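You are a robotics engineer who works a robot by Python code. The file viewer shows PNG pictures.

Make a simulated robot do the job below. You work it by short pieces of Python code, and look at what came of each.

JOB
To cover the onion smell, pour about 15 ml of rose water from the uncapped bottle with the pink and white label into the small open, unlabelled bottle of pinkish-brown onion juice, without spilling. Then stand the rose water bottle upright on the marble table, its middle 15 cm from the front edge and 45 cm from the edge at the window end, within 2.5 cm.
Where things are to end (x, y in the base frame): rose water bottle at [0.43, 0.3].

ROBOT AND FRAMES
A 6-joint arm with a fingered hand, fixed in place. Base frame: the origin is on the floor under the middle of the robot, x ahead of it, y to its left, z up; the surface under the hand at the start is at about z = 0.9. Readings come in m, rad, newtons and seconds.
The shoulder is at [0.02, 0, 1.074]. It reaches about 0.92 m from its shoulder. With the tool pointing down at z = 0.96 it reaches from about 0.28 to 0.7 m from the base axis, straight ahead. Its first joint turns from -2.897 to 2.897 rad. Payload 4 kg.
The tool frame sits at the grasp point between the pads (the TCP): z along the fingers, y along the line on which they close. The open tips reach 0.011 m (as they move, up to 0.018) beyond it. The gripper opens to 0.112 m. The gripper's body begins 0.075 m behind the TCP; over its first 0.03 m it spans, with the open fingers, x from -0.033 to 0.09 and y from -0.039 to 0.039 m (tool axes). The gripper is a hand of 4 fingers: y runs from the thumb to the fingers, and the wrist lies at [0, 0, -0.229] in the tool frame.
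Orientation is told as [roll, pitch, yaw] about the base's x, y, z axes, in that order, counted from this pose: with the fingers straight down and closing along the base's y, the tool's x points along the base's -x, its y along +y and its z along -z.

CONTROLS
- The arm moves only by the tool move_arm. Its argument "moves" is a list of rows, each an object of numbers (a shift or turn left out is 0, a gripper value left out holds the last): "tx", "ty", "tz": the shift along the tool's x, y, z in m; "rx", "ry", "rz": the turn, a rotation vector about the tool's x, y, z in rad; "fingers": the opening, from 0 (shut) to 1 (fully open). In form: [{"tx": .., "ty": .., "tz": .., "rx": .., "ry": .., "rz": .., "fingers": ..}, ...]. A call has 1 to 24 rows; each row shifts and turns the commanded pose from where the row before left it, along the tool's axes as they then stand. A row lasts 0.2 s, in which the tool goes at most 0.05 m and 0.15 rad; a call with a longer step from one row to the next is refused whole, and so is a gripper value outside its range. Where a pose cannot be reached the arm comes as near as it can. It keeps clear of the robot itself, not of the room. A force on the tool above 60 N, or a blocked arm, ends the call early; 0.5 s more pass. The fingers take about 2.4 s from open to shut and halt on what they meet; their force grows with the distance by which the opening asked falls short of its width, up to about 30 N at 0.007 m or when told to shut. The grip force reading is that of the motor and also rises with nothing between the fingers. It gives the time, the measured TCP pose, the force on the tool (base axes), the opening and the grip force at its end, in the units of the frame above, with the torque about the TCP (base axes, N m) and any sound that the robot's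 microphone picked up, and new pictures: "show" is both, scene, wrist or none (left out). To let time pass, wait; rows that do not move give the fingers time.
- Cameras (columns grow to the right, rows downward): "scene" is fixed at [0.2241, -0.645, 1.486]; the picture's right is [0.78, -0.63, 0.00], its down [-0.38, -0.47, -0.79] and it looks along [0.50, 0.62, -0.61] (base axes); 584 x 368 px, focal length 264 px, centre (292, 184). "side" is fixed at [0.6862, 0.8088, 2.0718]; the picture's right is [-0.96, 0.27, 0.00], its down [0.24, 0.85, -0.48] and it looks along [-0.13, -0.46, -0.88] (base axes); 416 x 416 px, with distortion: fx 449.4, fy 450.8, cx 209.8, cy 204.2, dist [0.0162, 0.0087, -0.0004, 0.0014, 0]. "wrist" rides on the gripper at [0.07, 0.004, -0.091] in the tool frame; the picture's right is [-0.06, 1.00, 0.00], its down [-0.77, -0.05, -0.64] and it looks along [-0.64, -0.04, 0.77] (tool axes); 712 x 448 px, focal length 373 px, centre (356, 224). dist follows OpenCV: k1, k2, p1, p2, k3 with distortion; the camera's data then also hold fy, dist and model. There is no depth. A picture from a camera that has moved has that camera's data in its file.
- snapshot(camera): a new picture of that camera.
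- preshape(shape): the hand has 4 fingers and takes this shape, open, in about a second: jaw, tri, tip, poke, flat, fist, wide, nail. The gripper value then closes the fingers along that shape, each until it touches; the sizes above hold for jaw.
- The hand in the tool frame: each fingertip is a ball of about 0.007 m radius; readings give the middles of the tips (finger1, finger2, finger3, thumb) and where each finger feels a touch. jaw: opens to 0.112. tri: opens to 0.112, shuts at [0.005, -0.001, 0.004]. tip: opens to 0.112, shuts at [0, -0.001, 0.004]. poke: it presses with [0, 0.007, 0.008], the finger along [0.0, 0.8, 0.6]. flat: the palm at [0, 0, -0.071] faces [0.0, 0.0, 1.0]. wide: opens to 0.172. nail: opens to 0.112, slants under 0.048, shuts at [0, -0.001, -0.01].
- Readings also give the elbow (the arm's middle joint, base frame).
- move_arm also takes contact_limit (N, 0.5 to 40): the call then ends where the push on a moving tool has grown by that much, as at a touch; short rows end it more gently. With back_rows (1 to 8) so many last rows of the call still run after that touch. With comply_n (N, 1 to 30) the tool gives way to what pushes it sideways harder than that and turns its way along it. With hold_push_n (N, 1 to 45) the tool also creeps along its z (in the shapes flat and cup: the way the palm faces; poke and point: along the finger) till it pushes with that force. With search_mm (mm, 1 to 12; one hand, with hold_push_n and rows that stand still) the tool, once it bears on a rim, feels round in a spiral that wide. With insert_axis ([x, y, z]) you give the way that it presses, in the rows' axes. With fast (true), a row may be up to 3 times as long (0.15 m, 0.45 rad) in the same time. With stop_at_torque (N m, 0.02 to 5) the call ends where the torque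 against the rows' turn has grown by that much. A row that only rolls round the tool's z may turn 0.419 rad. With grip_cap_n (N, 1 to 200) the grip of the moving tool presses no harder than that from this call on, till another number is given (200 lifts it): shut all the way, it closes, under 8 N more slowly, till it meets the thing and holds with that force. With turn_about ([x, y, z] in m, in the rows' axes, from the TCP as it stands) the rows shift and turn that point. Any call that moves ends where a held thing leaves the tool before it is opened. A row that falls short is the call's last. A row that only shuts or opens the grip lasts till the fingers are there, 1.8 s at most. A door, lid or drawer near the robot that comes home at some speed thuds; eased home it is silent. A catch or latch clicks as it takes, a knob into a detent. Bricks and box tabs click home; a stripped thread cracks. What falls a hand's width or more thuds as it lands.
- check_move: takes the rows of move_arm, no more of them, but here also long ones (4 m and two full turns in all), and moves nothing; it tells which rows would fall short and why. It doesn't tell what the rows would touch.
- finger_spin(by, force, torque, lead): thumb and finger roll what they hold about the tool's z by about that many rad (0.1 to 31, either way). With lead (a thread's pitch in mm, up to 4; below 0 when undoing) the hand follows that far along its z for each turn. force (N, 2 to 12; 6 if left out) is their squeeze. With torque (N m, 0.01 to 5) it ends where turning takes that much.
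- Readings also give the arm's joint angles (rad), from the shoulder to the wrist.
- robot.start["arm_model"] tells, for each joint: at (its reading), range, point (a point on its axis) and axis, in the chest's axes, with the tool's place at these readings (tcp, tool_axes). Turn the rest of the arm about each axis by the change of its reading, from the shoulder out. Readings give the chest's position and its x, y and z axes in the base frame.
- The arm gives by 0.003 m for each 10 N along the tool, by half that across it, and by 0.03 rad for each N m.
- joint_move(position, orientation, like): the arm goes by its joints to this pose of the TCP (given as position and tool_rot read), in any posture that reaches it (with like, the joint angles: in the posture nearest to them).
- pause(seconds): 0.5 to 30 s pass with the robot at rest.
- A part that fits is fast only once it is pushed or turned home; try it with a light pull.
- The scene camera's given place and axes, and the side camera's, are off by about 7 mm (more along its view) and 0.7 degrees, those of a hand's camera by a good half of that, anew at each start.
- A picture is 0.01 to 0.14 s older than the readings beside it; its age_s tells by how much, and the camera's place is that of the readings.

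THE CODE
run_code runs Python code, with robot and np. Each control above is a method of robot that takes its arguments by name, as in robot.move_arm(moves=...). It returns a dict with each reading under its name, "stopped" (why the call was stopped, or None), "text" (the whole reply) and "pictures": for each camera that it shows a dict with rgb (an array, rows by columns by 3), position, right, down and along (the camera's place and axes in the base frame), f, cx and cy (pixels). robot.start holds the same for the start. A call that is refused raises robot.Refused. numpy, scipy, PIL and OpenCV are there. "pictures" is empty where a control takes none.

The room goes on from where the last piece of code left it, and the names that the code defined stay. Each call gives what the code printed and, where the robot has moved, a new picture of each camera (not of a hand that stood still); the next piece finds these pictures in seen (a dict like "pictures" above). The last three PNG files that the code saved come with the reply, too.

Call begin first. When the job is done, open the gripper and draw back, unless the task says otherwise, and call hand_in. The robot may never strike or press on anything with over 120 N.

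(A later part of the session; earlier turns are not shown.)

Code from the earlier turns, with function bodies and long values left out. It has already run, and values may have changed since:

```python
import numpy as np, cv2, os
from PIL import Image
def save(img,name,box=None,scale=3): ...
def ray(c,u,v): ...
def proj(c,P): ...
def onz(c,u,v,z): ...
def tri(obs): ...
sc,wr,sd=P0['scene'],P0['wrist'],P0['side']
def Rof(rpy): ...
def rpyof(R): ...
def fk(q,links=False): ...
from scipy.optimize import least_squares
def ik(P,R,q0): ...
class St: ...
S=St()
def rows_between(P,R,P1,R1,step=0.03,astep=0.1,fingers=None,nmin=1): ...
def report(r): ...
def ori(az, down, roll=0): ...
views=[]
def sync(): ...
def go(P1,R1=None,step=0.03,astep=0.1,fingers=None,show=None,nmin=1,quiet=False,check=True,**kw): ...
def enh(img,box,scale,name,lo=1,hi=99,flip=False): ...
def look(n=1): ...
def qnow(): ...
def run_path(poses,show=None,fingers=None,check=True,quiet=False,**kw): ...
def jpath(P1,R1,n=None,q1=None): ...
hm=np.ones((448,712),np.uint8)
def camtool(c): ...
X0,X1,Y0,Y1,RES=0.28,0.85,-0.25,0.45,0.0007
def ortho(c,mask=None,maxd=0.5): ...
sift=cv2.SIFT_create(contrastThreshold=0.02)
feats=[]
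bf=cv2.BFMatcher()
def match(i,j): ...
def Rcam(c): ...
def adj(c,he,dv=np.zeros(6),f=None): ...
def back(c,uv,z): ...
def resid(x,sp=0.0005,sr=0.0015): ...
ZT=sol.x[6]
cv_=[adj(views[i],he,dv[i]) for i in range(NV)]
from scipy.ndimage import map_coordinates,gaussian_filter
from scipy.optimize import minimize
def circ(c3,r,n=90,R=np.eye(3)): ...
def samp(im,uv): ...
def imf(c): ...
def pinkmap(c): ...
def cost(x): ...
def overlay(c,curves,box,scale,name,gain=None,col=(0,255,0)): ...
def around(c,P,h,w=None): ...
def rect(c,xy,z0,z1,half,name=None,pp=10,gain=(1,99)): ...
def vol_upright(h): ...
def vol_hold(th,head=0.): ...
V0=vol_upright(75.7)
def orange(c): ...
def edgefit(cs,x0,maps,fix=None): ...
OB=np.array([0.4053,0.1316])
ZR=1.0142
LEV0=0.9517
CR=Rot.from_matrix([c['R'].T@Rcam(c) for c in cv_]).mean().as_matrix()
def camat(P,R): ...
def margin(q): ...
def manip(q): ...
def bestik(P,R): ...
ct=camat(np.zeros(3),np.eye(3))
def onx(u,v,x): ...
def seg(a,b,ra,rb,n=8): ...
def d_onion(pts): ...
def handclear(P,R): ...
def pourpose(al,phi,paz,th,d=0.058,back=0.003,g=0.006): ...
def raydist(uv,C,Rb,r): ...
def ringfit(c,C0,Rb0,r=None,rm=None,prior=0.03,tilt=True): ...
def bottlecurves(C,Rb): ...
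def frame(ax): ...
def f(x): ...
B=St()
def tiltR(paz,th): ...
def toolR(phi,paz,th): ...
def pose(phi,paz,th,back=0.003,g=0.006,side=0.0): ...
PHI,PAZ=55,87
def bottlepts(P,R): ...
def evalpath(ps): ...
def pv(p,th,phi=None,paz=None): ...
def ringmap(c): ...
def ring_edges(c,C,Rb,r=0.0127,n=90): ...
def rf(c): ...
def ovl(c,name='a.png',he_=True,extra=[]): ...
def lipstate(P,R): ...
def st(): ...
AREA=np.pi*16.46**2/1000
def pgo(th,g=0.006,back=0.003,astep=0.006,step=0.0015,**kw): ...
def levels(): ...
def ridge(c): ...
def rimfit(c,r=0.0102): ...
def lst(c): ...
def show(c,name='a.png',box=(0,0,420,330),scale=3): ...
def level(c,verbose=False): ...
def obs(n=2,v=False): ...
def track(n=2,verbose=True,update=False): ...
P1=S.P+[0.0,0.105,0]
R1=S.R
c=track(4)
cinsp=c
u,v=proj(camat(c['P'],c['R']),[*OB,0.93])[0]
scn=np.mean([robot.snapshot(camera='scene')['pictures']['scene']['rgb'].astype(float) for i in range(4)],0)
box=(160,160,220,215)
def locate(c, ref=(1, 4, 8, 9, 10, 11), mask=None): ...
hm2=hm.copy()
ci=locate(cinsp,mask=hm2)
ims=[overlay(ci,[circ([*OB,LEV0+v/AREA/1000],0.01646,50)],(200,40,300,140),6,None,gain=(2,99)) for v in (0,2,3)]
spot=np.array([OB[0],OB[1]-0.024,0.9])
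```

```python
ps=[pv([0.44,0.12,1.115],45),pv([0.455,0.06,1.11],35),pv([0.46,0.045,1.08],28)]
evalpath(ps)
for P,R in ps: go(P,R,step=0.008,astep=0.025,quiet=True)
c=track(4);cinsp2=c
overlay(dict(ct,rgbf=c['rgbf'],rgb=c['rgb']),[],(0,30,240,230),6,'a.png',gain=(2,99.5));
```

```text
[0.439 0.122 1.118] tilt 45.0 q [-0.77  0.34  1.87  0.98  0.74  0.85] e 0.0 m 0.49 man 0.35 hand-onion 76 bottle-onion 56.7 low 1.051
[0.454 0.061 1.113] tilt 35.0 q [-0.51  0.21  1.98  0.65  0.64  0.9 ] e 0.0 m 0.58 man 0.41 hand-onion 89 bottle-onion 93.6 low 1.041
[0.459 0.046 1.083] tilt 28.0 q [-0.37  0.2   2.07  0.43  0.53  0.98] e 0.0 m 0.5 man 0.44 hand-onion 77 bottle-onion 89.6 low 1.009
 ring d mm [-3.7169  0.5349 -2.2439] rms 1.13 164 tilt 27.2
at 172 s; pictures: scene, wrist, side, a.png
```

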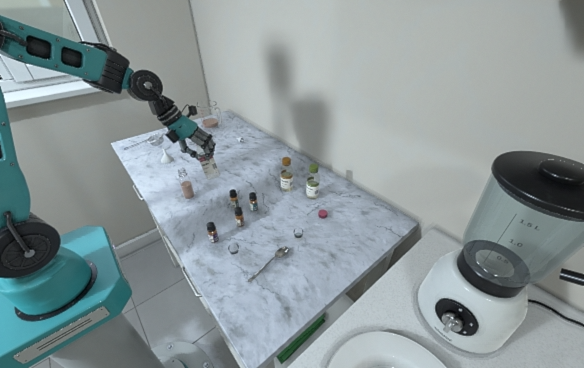

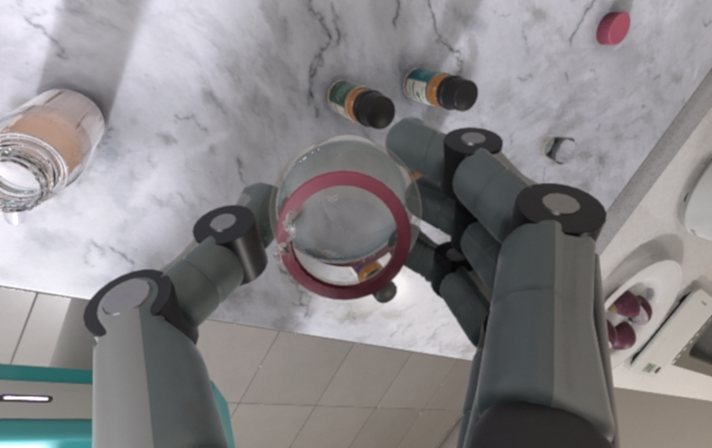

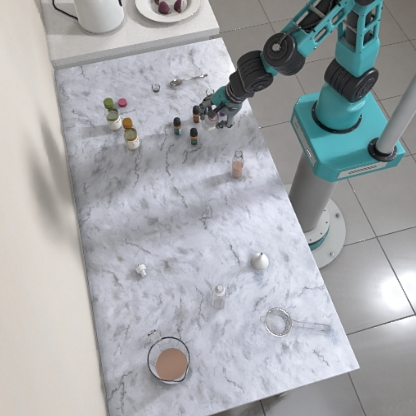

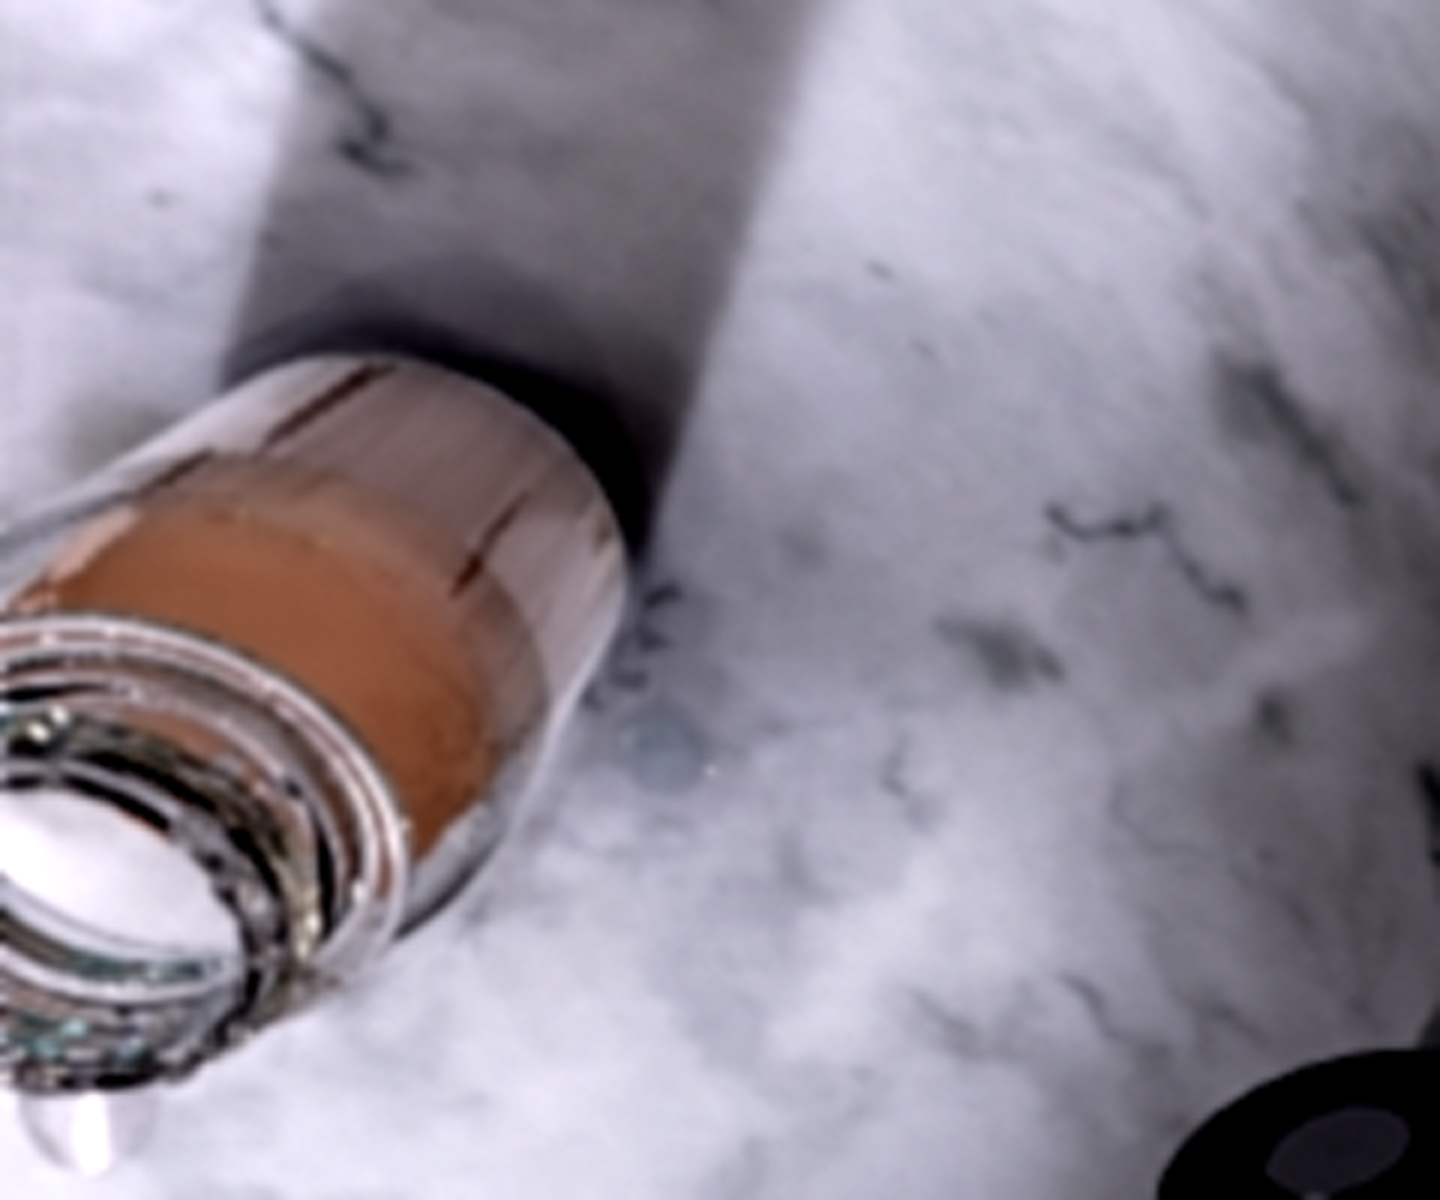

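```python
ci2=locate(cinsp2,mask=hm2)
print('spot',(onz(ci2,667/6,30+750/6,ZT)-np.r_[OB,ZT])*1000,'dia',1000*np.linalg.norm(onz(ci2,622/6,30+750/6,ZT)-onz(ci2,712/6,30+750/6,ZT)))
c=track(2,update=True)
ps=[pv([0.455,0.06,1.11],38),pv([0.42,0.07,1.10],50),pose(PHI,PAZ,57,g=0.07)]
evalpath(ps+[pose(PHI,PAZ,74,back=0.0025,g=0.0055),pose(PHI,PAZ,78,back=0.002,g=0.0048),pose(PHI,PAZ,81,back=0.002,g=0.0045)])
for P,R in ps: go(P,R,step=0.007,astep=0.02,quiet=True)
c=track(2,update=True)
OFF=-np.array([0.0022,0.0015,0.0033])
pgo(62,g=0.03,astep=0.012,step=0.004);c=track(2,update=True)
pgo(67,g=0.012,astep=0.01,step=0.002);c=obs(2,True)
pgo(71,g=0.007,back=0.0025);c=obs(2,True);show(c);
```

```text
locate 1030 [ 1.3913  0.3928 -0.1446 -2.8315 -0.0186 -2.3882] 0.24259249952541495
spot [-12.9745 -25.918    0.    ] dia 8.229177775055351
 ring d mm [-3.7101  0.5348 -2.2544] rms 1.14 164 tilt 27.2 
[0.454 0.061 1.113] tilt 38.0 q [-0.55  0.24  1.97  0.74  0.65  0.87] e 0.0 m 0.6 man 0.4 hand-onion 88 bottle-onion 95.5 low 1.043
[0.419 0.072 1.102] tilt 50.0 q [-0.74  0.31  2.04  0.98  0.65  0.88] e 0.0 m 0.48 man 0.39 hand-onion 68 bottle-onion 78.5 low 1.039
[0.402 0.08  1.067] tilt 57.0 q [-0.83  0.41  2.12  1.04  0.62  0.98] e 0.0 m 0.43 man 0.4 hand-onion 37 bottle-onion 45.1 low 1.009
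[0.402 0.078 1.017] tilt 74.0 q [-0.9   0.7   2.11  1.21  0.58  1.02] e 0.0 m 0.26 man 0.39 hand-onion 15 bottle-onion 2.8 low 0.977
[0.402 0.078 1.02 ] tilt 78.0 q [-0.92  0.74  2.09  1.27  0.6   0.98] e 0.0 m 0.19 man 0.38 hand-onion 15 bottle-onion 2.8 low 0.984
[0.402 0.078 1.023] tilt 81.0 q [-0.93  0.77  2.08  1.32  0.6   0.95] e 0.0 m 0.14 man 0.37 hand-onion 16 bottle-onion 3.2 low 0.987
 ring d mm [-4.1984  0.6321 -2.3445] rms 0.78 158 tilt 56.44 
 ring d mm [-4.3005  0.6415 -2.3925] rms 0.75 160 tilt 61.87 
 ring d mm [-4.3874  0.6538 -2.3971] rms 0.94 162 tilt 66.87 
  by picture {'th': 66.96, 'along': -2.3, 'side': -1.0, 'gap': 12.7, 'bclear': 5.6, 'hclear': 12.7}
[(-60, 2.6), (-55, 2.1), (-50, 1.9), (-45, 0.9), (-40, 0.7), (40, 1.7), (45, 1.8), (50, 2.2), (55, 2.8), (60, 3.1), (65, 3.2), (70, 2.8), (75, 3.6)]
  t 183.5 ml 2.2130074828809487 rim score 15.7 vs command [3.0727 2.1159 3.9494] F [0.0, -1.1, -1.7]
 ring d mm [-4.3911  0.6436 -2.4527] rms 0.9 160 tilt 70.8 
  by picture {'th': 70.89, 'along': -5.2, 'side': 1.0, 'gap': 6.4, 'bclear': 4.5, 'hclear': 15.6}
[(-50, 3.8), (-45, 3.4), (-40, 3.0), (40, 3.1), (45, 3.1), (50, 3.3), (55, 3.1), (60, 3.0)]
  t 186.4 ml 3.106722043275445 rim score 15.0 vs command [ 1.131  -1.1712  2.6055] F [0.4, 0.8, -0.5]
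at 187 s; pictures: scene, wrist, side, a.png
```

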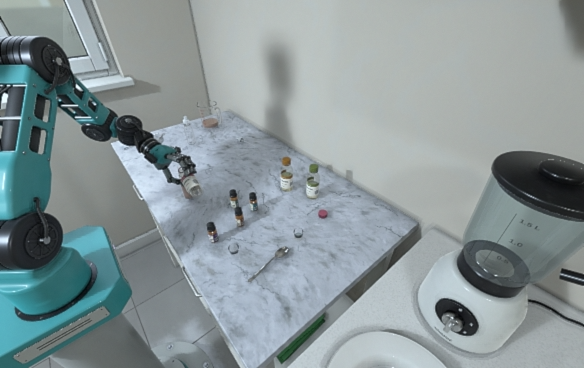

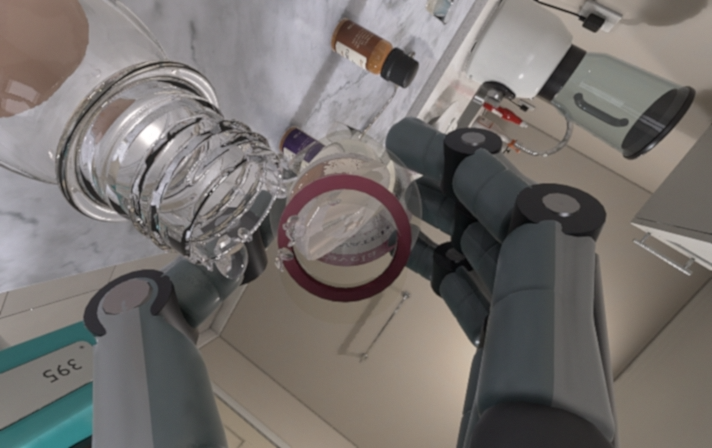

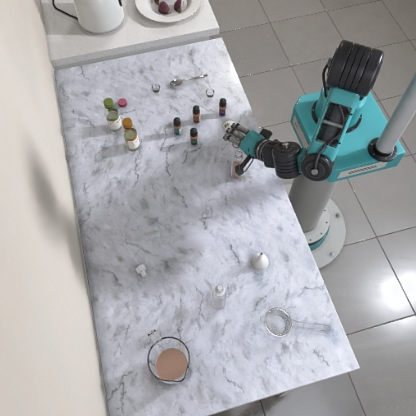

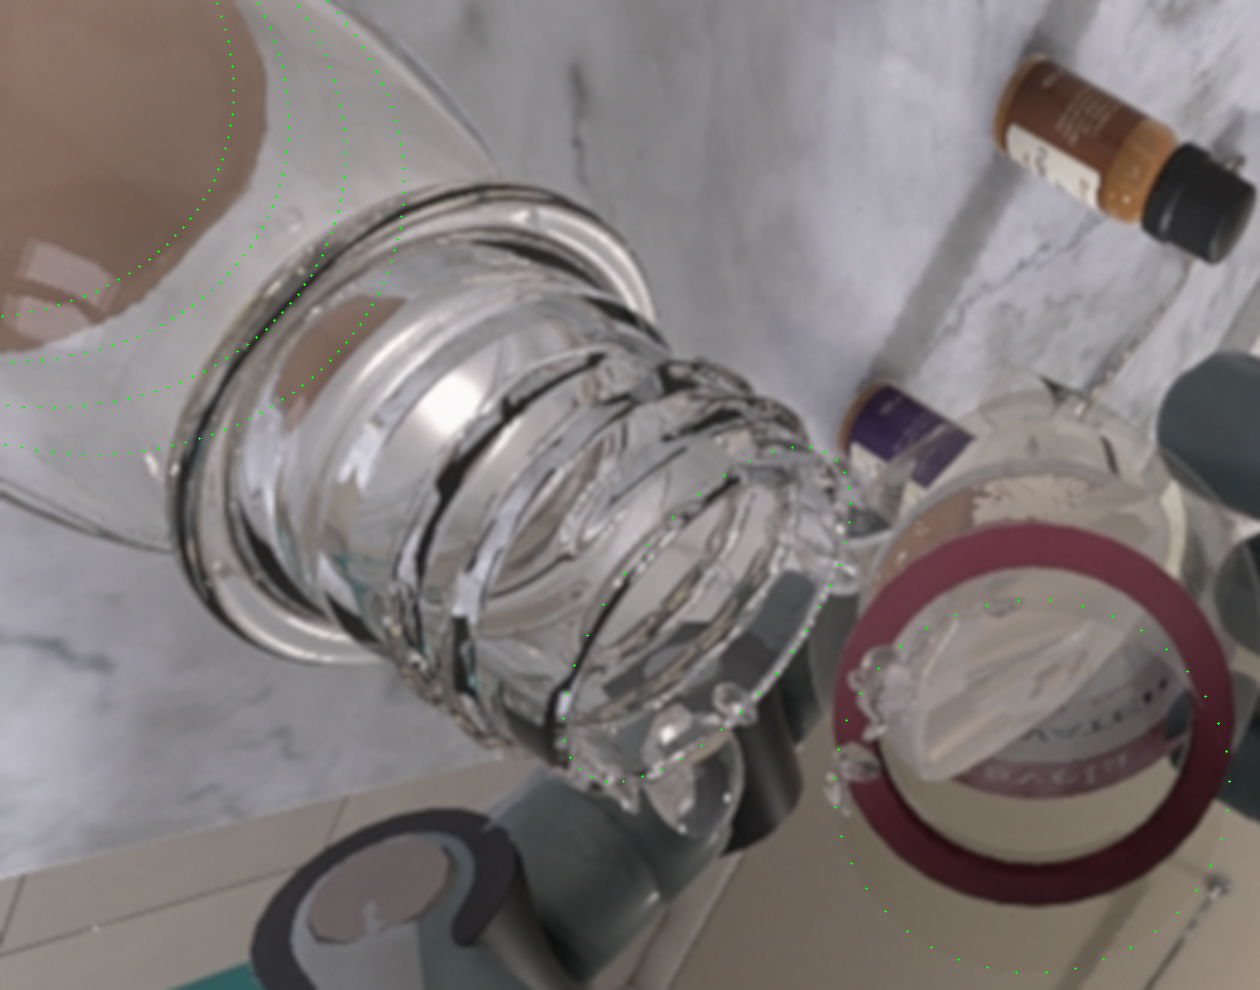

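```python
clean=[v for v in views if 'Pf' in v][2:9]
print([np.round((v['Pf']-v['Pc'])*1000,1) for v in clean])
def gradmap(c):
    g=gaussian_filter(imf(c).mean(2),0.8);gy_,gx_=np.gradient(g);return gaussian_filter(np.minimum(np.hypot(gx_,gy_),8),0.5)
def darkmap(c):
    g=imf(c).mean(2);return np.clip(cv2.medianBlur(g.astype(np.uint8),15).astype(float)-gaussian_filter(g,0.9),-10,30)
# find the collar's outer silhouette as a torus outline
def torus_outline(cc,Cc,Rm,rm,n=120):
    pts=circ(Cc,Rm,n);a=np.linspace(0,2*np.pi,n,endpoint=False);t=np.c_[-np.sin(a),np.cos(a),0*a];rad=np.c_[np.cos(a),np.sin(a),0*a]
    d=pts-cc['position'];nn=np.cross(d,t);nn/=np.linalg.norm(nn,axis=1)[:,None];nn*=np.sign((nn*rad).sum(1))[:,None]
    a0=np.arctan2(*(cc['position'][:2]-Cc[:2])[::-1]);keep=np.abs((a-a0+np.pi)%(2*np.pi)-np.pi)<np.radians(105)
    return (pts+rm*nn)[keep],nn[keep]
def collar_score(c,P,par,g=None):
    cc=camat(P,c['R']);p,nn=torus_outline(cc,np.r_[OB,par[0]/1000],par[1]/1000,par[2]/1000)
    g=c.setdefault('gs',gaussian_filter(imf(c).mean(2),0.8))
    return np.clip(samp(g,proj(cc,p+0.0003*nn))-samp(g,proj(cc,p-0.0003*nn)),-15,25).mean()
best=max(((np.mean([collar_score(v,v['Pf'],(z,R_,1.5)) for v in clean]),z,R_) for z in np.arange(992,997,0.25) for R_ in np.arange(12,14.5,0.2)));print(best)
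COL=(best[1],best[2],1.5)
def rimfit(c,r=0.0102):
    m=ridge(c);cir=circ([*OB,ZR-0.0003],r,160);P0_=c['Pc']-OFF
    P0_=0.5*(P0_+c['P']+np.array([0.0008,0.0005,0.0014]))
    def cost(x):
        P=P0_+x/1000;return -samp(m,proj(camat(P,c['R']),cir)).mean()-collar_score(c,P,COL)+0.15*(x**2).sum()
    M=c['R']@CR;cand=[M@np.array([a,b,0]) for a in np.arange(-1.8,1.9,0.3) for b in np.arange(-1.8,1.9,0.3)]
    x=min(cand,key=cost)
    so=minimize(cost,x,method='Nelder-Mead',options=dict(initial_simplex=np.vstack([x,x+0.3*np.eye(3)]),xatol=0.02,fatol=0.01))
    c['Pf']=P0_+so.x/1000;return so.x,-so.fun
hm3=hm2.copy();cv2.fillPoly(hm3,[np.array([(0,0),(150,0),(320,140),(280,290),(0,200)])],0)
for v in [v for v in views if 'Pf' in v][4:]:
    old=v['Pf'].copy();x,s_=rimfit(v);print('old',((old-v['Pc'])*1000).round(1),'new',((v['Pf']-v['Pc'])*1000).round(1),'read',((v['P']-v['Pc'])*1000).round(1),round(s_,1),end='');lst(v)
print(level(c,True));show(c);
```

```text
[array([2.1, 1.4, 3.4]), array([1.9, 1.4, 3.3]), array([1.8, 1.2, 3.4]), array([2.4, 1.1, 4.1]), array([2.4, 1.3, 3.9]), array([2.2, 1.7, 3.7]), array([2.3, 2. , 3.1])]
(np.float64(19.595016899287568), np.float64(995.0), np.float64(13.799999999999994))
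old [1.8 1.2 3.4] new [2.1 1.8 3.8] read [2.2 0.8 1.5] 40.7  by picture {'th': 69.82, 'along': -1.3, 'side': 0.3, 'gap': 10.1, 'bclear': 3.5, 'hclear': 13.4}
old [2.4 1.1 4.1] new [2.3 1.4 4.2] read [0.9 0.4 3.4] 40.1  by picture {'th': 71.77, 'along': -2.5, 'side': 0.9, 'gap': 8.0, 'bclear': 3.5, 'hclear': 14.4}
old [2.4 1.3 3.9] new [2.5 1.6 4. ] read [1.  0.4 3.1] 40.3  by picture {'th': 72.8, 'along': -2.2, 'side': 0.7, 'gap': 7.3, 'bclear': 3.1, 'hclear': 14.4}
old [2.2 1.7 3.7] new [2.2 1.7 3.7] read [ 0.2 -0.   3. ] 40.2  by picture {'th': 73.36, 'along': -2.0, 'side': 1.5, 'gap': 6.5, 'bclear': 2.7, 'hclear': 14.9}
old [2.3 2.  3.1] new [2.3 1.8 3.1] read [ 0.2 -0.   2.4] 40.0  by picture {'th': 73.98, 'along': -2.0, 'side': 1.4, 'gap': 5.8, 'bclear': 2.5, 'hclear': 14.9}
old [2.3 2.1 3.4] new [2.3 2.1 3.5] read [ 1.3 -0.3  3.3] 39.2  by picture {'th': 74.76, 'along': -2.0, 'side': 1.3, 'gap': 6.0, 'bclear': 2.7, 'hclear': 15.0}
old [1.4 0.7 2.9] new [2.2 1.7 3.4] read [ 1.3 -0.3  2.6] 37.0  by picture {'th': 74.91, 'along': -2.3, 'side': 1.4, 'gap': 6.3, 'bclear': 3.1, 'hclear': 15.4}
old [2.3 1.5 3.3] new [2.2 1.6 3.3] read [ 1.3 -0.3  2.6] 37.3  by picture {'th': 74.91, 'along': -2.4, 'side': 1.5, 'gap': 6.3, 'bclear': 3.2, 'hclear': 15.5}
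old [2.8 1.9 3.4] new [2.3 1.8 3.4] read [ 1.3 -0.3  2.6] 35.8  by picture {'th': 74.91, 'along': -2.2, 'side': 1.4, 'gap': 6.3, 'bclear': 3.1, 'hclear': 15.4}
old [2.2 1.7 3. ] new [1.8 2.1 3.3] read [0.9 0.5 2.1] 33.9  by picture {'th': 69.79, 'along': -1.8, 'side': 1.4, 'gap': 7.5, 'bclear': 2.3, 'hclear': 14.1}
old [3.1 2.1 3.9] new [2.7 1.6 3.5] read [2.4 0.2 3.4] 36.6  by picture {'th': 66.96, 'along': -2.9, 'side': -0.6, 'gap': 12.2, 'bclear': 5.5, 'hclear': 13.1}
old [ 1.1 -1.2  2.6] new [2.5 0.6 3.7] read [ 1.5 -1.3  2.8] 37.0  by picture {'th': 70.89, 'along': -3.4, 'side': -0.3, 'gap': 7.5, 'bclear': 3.9, 'hclear': 13.7}
[(-50, 2.5), (-45, 2.0), (-40, 1.5), (40, 2.3), (45, 2.4), (50, 2.6), (55, 2.9), (60, 3.1), (65, 3.1)]
2.468354500136519
at 187 s; pictures: a.png
```

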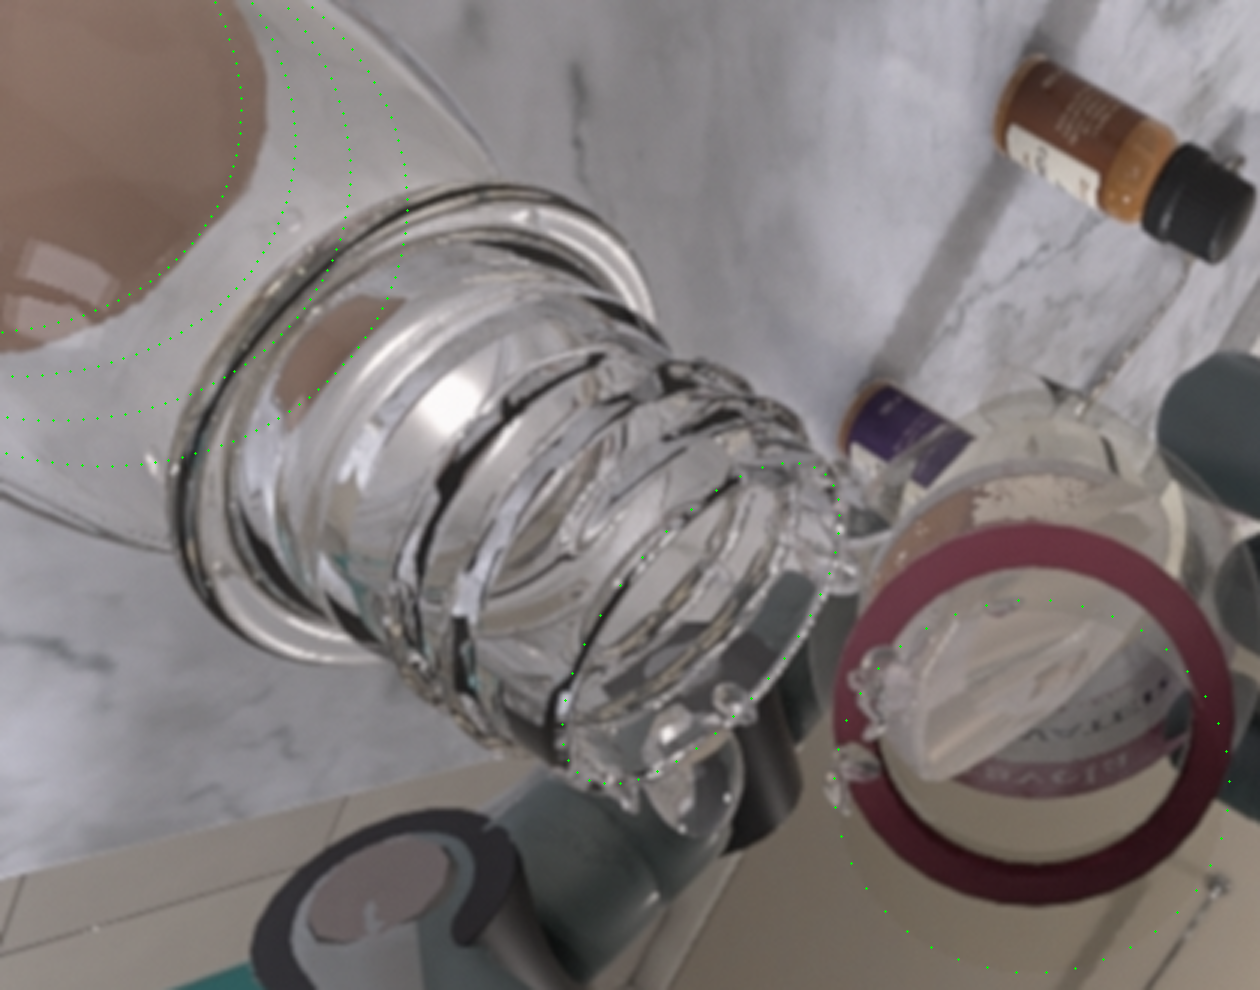

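```python
OFF=-np.array([0.0023,0.0014,0.0035])
c=track(2,update=True)
pgo(74,g=0.0055,back=0.0023);c=obs(2,True)
def prof_rows(prof,P,R):
    rows=[]
    for th,back_,g in prof:
        P1,R1=pose(PHI,PAZ,th,back=back_/1000,g=g/1000);P1=P1+OFF
        rr=rows_between(P,R,P1,R1,0.05,0.14);assert len(rr)==1;rows+=rr;P,R=P1,R1
    return rows,P,R
up=[(75.2,2.2,5.2),(76.4,2.0,4.9),(77.3,1.8,4.6),(77.9,1.7,4.4),(78.2,1.7,4.3),(78.4,1.7,4.3),(78.6,1.7,4.3)]
dn=[(76,2.0,4.9),(73,2.3,5.8),(71,2.5,6.8),(70,2.5,7.5)]
print([round(1000*d_onion(bottlepts(*pose(PHI,PAZ,t,back=b/1000,g=g/1000))).min(),1) for t,b,g in up+dn])
ru,Pu,Ru=prof_rows(up,S.P,S.R);rd,Pd,Rd=prof_rows(dn,Pu,Ru)
t=robot.check_move(moves=ru+rd)['text'];assert t.startswith('every row'),t
tA=robot.pause(seconds=0.5)['time']
r1=robot.move_arm(moves=ru,show='wrist')
r2=robot.move_arm(moves=rd,show='wrist')
S.last=r2;S.P,S.R=Pd,Rd
print('times',tA,r1['time'],r2['time'],r1['stopped'],r2['stopped'])
cf=dict(r1['pictures']['wrist']);cf.update(P=np.array(r1['position']),R=Rof(r1['tool_rot']),Pc=Pu,Rc=Ru,BC=B.C.copy(),Bax=B.ax.copy(),rgbf=cf['rgb'].astype(float))
rimfit(cf);lst(cf);print('in flow',level(cf,True));save(cf['rgb'],'b.png',(0,0,420,330),3.5)
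S.last=robot.pause(seconds=2);c=obs(3,True);show(c);
```

```text
ring d mm [-4.3828  0.6518 -2.4684] rms 1.0 162 tilt 70.79 
 ring d mm [-4.433   0.6678 -2.4669] rms 1.11 166 tilt 73.74 
  by picture {'th': 73.8, 'along': -2.2, 'side': -1.6, 'gap': 5.7, 'bclear': 2.5, 'hclear': 12.4}
[(-40, 1.4), (40, 2.4), (45, 2.2), (50, 2.6), (55, 2.8), (60, 2.8), (65, 2.7), (70, 2.8)]
  t 189.4 ml 2.6811436811828275 rim score 35.6 vs command [4.1352 1.4402 3.4969] F [-0.2, 0.0, -1.1]
[np.float64(2.6), np.float64(2.5), np.float64(2.4), np.float64(2.3), np.float64(2.3), np.float64(2.3), np.float64(2.4), np.float64(2.4), np.float64(2.5), np.float64(2.8), np.float64(2.9)]
times 190.4 192.0 193.5 None None
  by picture {'th': 78.52, 'along': -0.8, 'side': -2.1, 'gap': 4.5, 'bclear': 1.7, 'hclear': 12.2}
[(40, 3.6), (45, 3.5), (50, 3.3), (55, 3.1), (60, 3.1), (65, 3.1)]
in flow 3.23439555190323
 ring d mm [-4.4752  0.6781 -2.603 ] rms 0.95 166 tilt 69.8 
  by picture {'th': 69.95, 'along': -2.3, 'side': -1.0, 'gap': 7.4, 'bclear': 2.7, 'hclear': 12.4}
[(-60, 5.4), (-55, 5.2), (-50, 4.9), (-45, 4.8), (-40, 4.4), (40, 4.3), (45, 4.5), (50, 4.7), (55, 4.9), (60, 5.3), (65, 5.5), (70, 5.4), (75, 5.2)]
  t 196.1 ml 4.9367090002737 rim score 36.9 vs command [3.1131 1.5816 3.359 ] F [-0.5, 0.0, -1.4]
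at 196 s; pictures: scene, wrist, side, b.png, a.png
```

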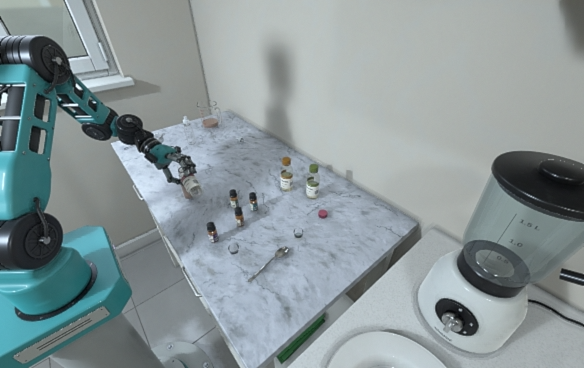

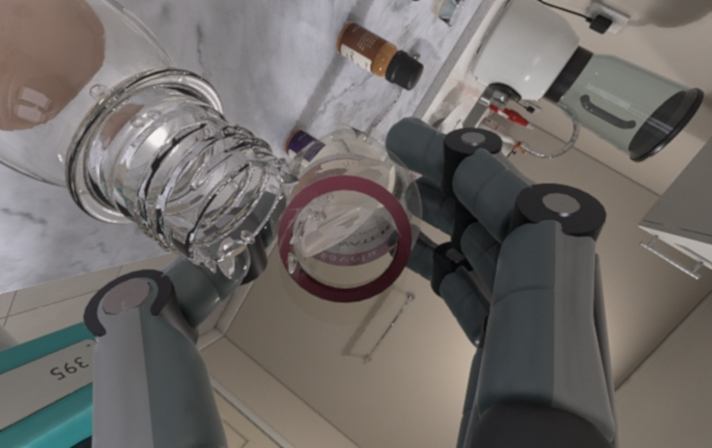

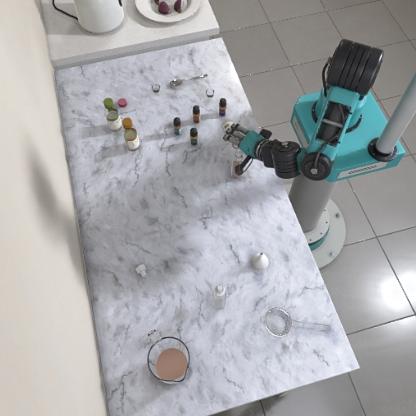

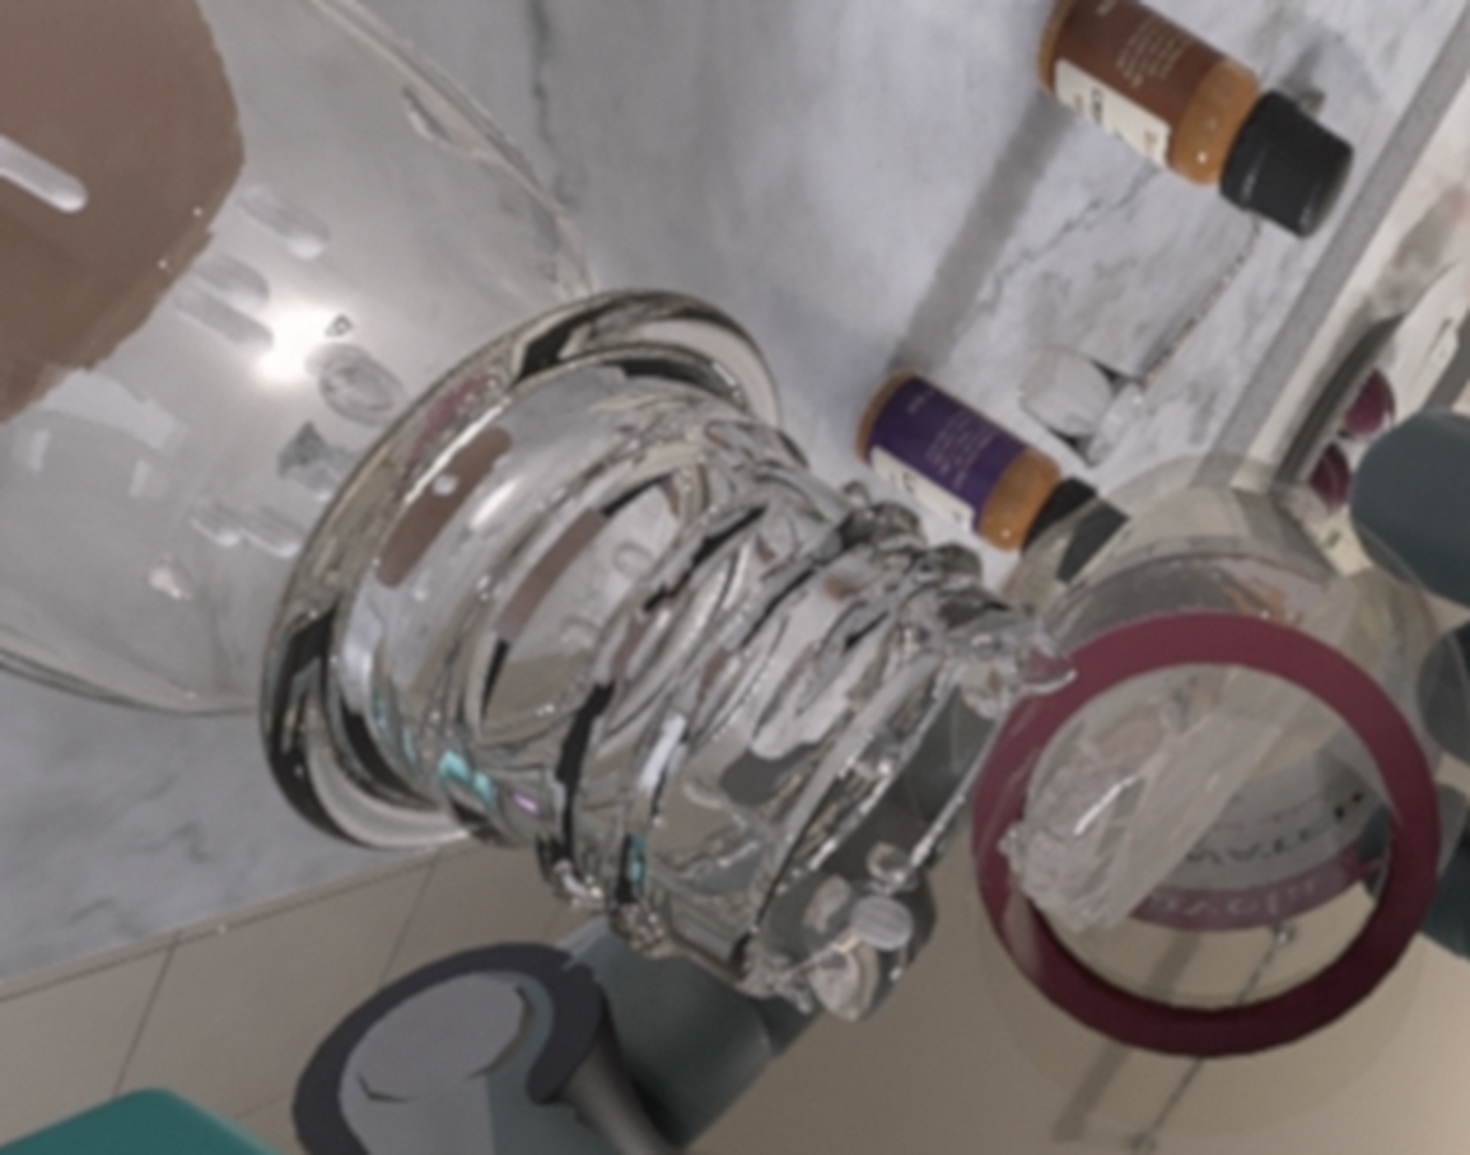

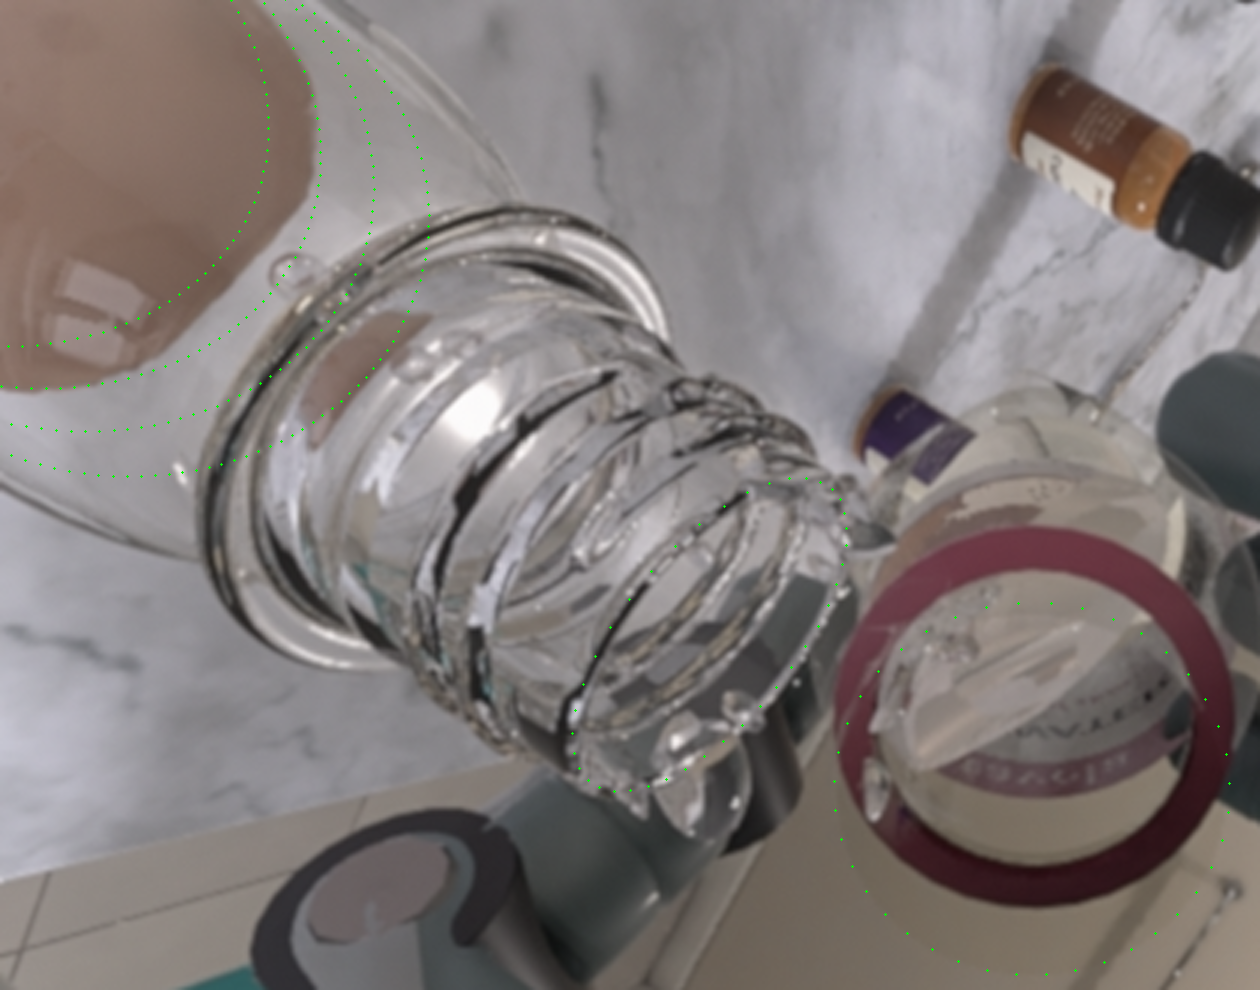

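```python
def retreat():
    pgo(66,g=0.012,back=0.0025,astep=0.02,step=0.003)
    pgo(58,g=0.04,astep=0.02,step=0.005)
    pgo(55,g=0.08,astep=0.02,step=0.007)
def inspect():
    for P,R in [pv([0.43,0.06,1.105],42),pv([0.46,0.06,1.085],25)]: go(P,R,step=0.008,astep=0.022,quiet=True)
    return track(4,update=True)
retreat();c=inspect();cinsp3=c
def topmap(cc,half=0.06,pp=8):
    x,y=np.meshgrid(np.arange(-half,half,0.001/pp),np.arange(-half,half,0.001/pp))
    uv=proj(cc,np.c_[OB[0]-y.ravel(),OB[1]-x.ravel(),np.full(x.size,ZT)]).astype(np.float32)
    im=cv2.remap(imf(cc).astype(np.float32),uv[:,0].reshape(x.shape),uv[:,1].reshape(x.shape),cv2.INTER_CUBIC)
    return np.clip((im-70)/(215-70)*255,0,255).astype(np.uint8)
ci3=locate(cinsp3,mask=hm2)
Image.fromarray(np.hstack([topmap(ci2,pp=7),topmap(ci3,pp=7)])).save('a.png')
```

```text
time: 199.5
position: [0.4035, 0.0792, 1.0373]
tool_rot: [0.834, -0.229, -2.467]
wrist_force: [0.1, -0.2, -0.8]
ft_torque: [0.05, 0.04, -0.01]
grip_width: 0.0329
grip_force: 10.3
shape: jaw
fingertips: [[0.0184, 0.0193, 0.0034], [0.0001, 0.0253, 0.0038], [-0.0191, 0.0199, 0.0031], [0.0002, -0.0253, 0.003]]
touch: [[0.017, 0.0152, 0.0021], [0.0002, 0.0205, 0.0042], [-0.0174, 0.0147, 0.0051], [0.0, -0.0195, 0.0028]]
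joint angles: [-0.829, 0.489, 0.0, 2.14, 1.016, 0.585, 1.058]
elbow: [0.1608, 0.1617, 1.4003]
joints allow a turn about the tool's z of: [1.92, -4.014]
chest position: [0.0008, -0.0009, 1.074]
chest axes: [[1.0, 0.0, 0.0], [0.0, 1.0, 0.0], [0.0, 0.0, 1.0]]
Traceback (most recent call last):
  File "code52", line 9, in <module>
    retreat();c=inspect();cinsp3=c
    ~~~~~~~^^
  File "code52", line 4, in retreat
    pgo(58,g=0.04,astep=0.02,step=0.005)
    ~~~^^^^^^^^^^^^^^^^^^^^^^^^^^^^^^^^^
  File "code38", line 5, in pgo
    P,R=pose(PHI,PAZ,th,back=back,g=g);return go(P+OFF,R,step=step,astep=astep,quiet=True,**kw)
                                              ~~^^^^^^^^^^^^^^^^^^^^^^^^^^^^^^^^^^^^^^^^^^^^^^^
  File "code7", line 23, in go
    print(r['text']);sync();raise RuntimeError('fell short')
                            ^^^^^^^^^^^^^^^^^^^^^^^^^^^^^^^^
RuntimeError: fell short
at 200 s; pictures: scene, wrist, side
```

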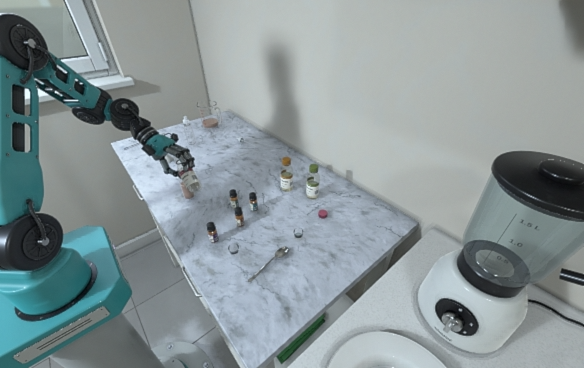

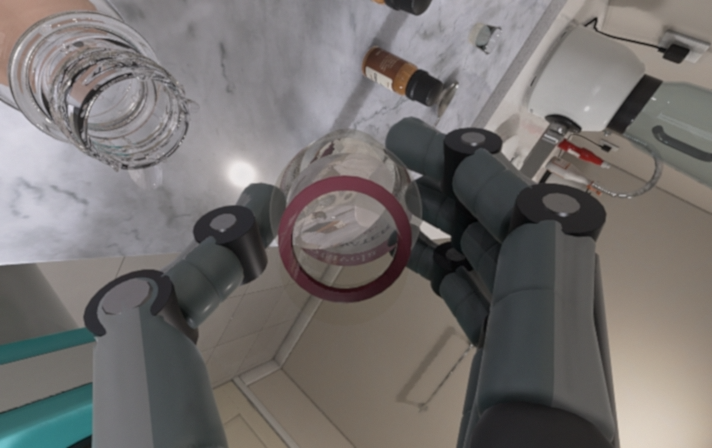

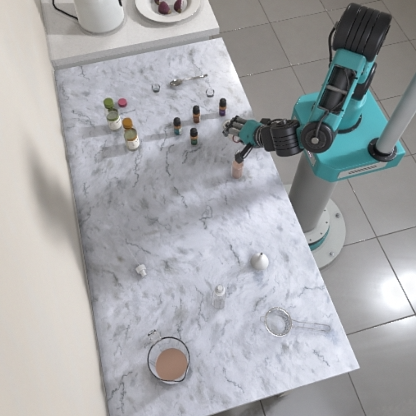

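```python
OFF=-np.array([0.0006,0.0006,0.0009])
pgo(55,g=0.08,astep=0.02,step=0.007);c=inspect();cinsp3=c;report(S.last)
def topmap(cc,half=0.06,pp=8):
    x,y=np.meshgrid(np.arange(-half,half,0.001/pp),np.arange(-half,half,0.001/pp))
    uv=proj(cc,np.c_[OB[0]-y.ravel(),OB[1]-x.ravel(),np.full(x.size,ZT)]).astype(np.float32)
    im=cv2.remap(imf(cc).astype(np.float32),uv[:,0].reshape(x.shape),uv[:,1].reshape(x.shape),cv2.INTER_CUBIC)
    return np.clip((im-70)/(215-70)*255,0,255).astype(np.uint8)
ci3=locate(cinsp3,mask=hm2)
Image.fromarray(np.hstack([topmap(ci2,pp=7),topmap(ci3,pp=7)])).save('a.png')
```

```text
ring d mm [-4.7157  0.701  -2.5801] rms 1.19 174 tilt 24.71 
t 207.3 pos [0.4586 0.0603 1.0874] err mm [-0.6709 -0.5729 -0.6119] rot err [-0.0012 -0.0008  0.0019] F [0.9, 0.5, -1.0] w 0.0329 gf 10.4 stop None q [-0.387, 0.201, 0.0, 2.039, 0.419, 0.579, 1.012]
locate 1031 [-0.7288  0.7739  0.2816 -2.4102 -0.3478 -2.0428] 0.22220991261715994
at 207 s; pictures: scene, wrist, side, a.png
```

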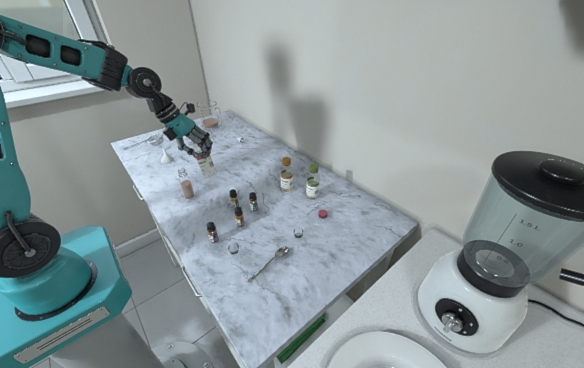

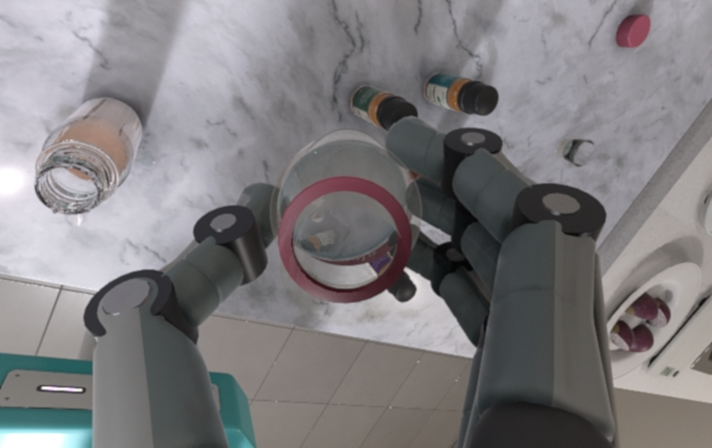

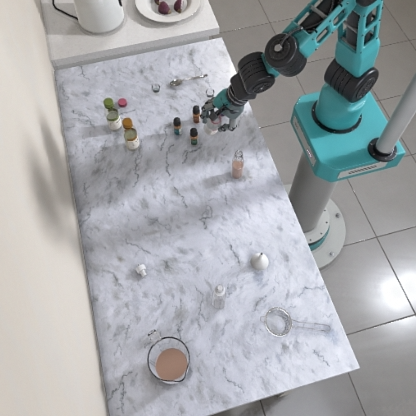

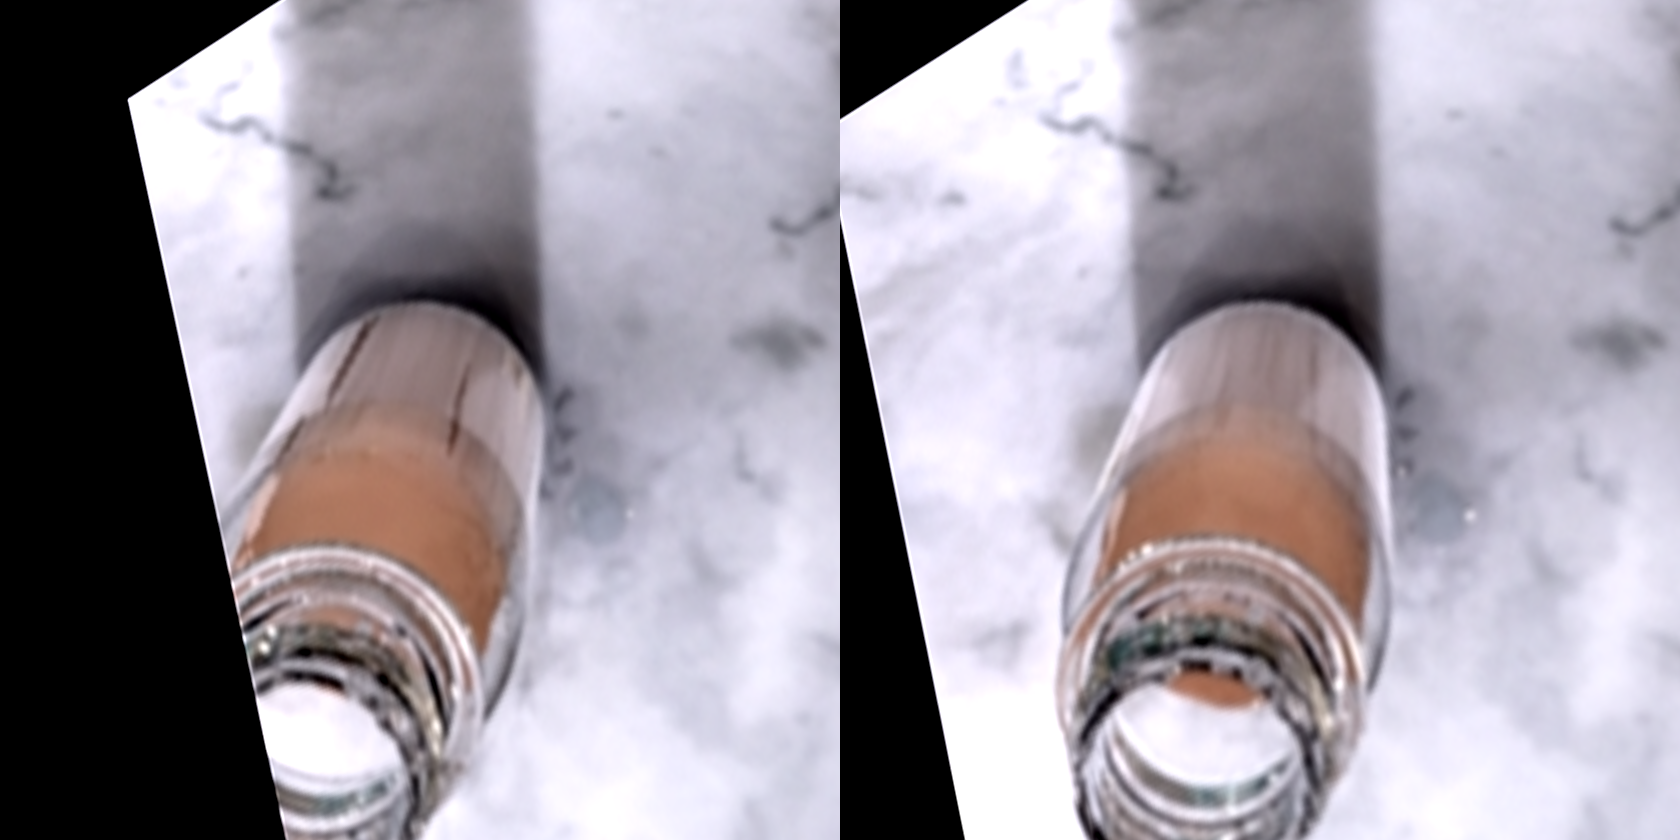

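```python
thg=np.arange(68,88,0.25);Vg=np.array([V0-vol_hold(t) for t in thg])
def simulate(ths,V,k,dth=0.4,th0=74):
    t=np.arange(len(ths)+1)*0.2;y=np.r_[th0,ths];Qm=0
    for tt in np.arange(0,t[-1],0.005):
        h=max(0,(np.interp(np.interp(tt,t,y)-dth,thg,Vg)-V)/3.85);Q=k*h*h;V+=Q*0.005;Qm=max(Qm,Q)
    return V,Qm
hist=[p[0] for p in up]+[78.6,78.6]+[p[0] for p in dn]
for k in (0.16,0.2,0.24,0.28): print(k,simulate(hist,2.95,k))
for P,R in [pv([0.44,0.06,1.10],40),pose(PHI,PAZ,55,g=0.075)]: go(P,R,step=0.007,astep=0.02,quiet=True)
c=track(2,update=True)
pgo(62,g=0.03,astep=0.012,step=0.004);c=track(2,update=True)
pgo(66,g=0.016,astep=0.01,step=0.002);c=obs(2,True)
OFF=-(c['Pf']-c['Pc']);print(OFF)
pgo(71,g=0.008,back=0.0025);c=obs(2,True);show(c);
```

```text
0.16 (np.float64(4.690963100706342), np.float64(1.6007584804752248))
0.2 (np.float64(5.051282767599398), np.float64(1.9256076134065487))
0.24 (np.float64(5.387855295040694), np.float64(2.2256808951918243))
0.28 (np.float64(5.703039720958022), np.float64(2.503165872944994))
 ring d mm [-5.1309  0.8419 -2.7358] rms 0.91 180 tilt 54.57 
 ring d mm [-5.2905  0.8292 -2.7165] rms 0.83 180 tilt 62.02 
 ring d mm [-5.3322  0.8326 -2.7525] rms 0.82 180 tilt 65.69 
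  by picture {'th': 65.74, 'along': -2.4, 'side': 0.8, 'gap': 15.8, 'bclear': 8.2, 'hclear': 13.9}
[(-65, 5.7), (-60, 5.1), (-55, 4.8), (-50, 4.3), (-45, 3.7), (45, 4.4), (50, 4.4), (55, 4.7), (60, 4.9), (65, 4.9), (70, 4.3)]
  t 218.8 ml 4.681361983018129 rim score 36.0 vs command [0.2865 1.2817 0.5059] F [-0.1, -0.3, -1.6]
[-0.0003 -0.0013 -0.0005]
 ring d mm [-5.4013  0.8372 -2.7538] rms 0.85 180 tilt 70.71 
  by picture {'th': 70.82, 'along': -2.7, 'side': 0.5, 'gap': 7.8, 'bclear': 3.4, 'hclear': 13.3}
[(-55, 4.9), (-50, 4.6), (-45, 4.4), (-40, 4.0), (40, 4.3), (45, 4.8), (50, 5.1), (55, 5.5), (60, 5.8), (65, 5.8), (70, 5.7)]
  t 222.6 ml 4.9367090002737 rim score 36.6 vs command [0.2313 1.0446 0.1286] F [0.2, 0.5, -1.0]
at 223 s; pictures: scene, wrist, side, a.png
```

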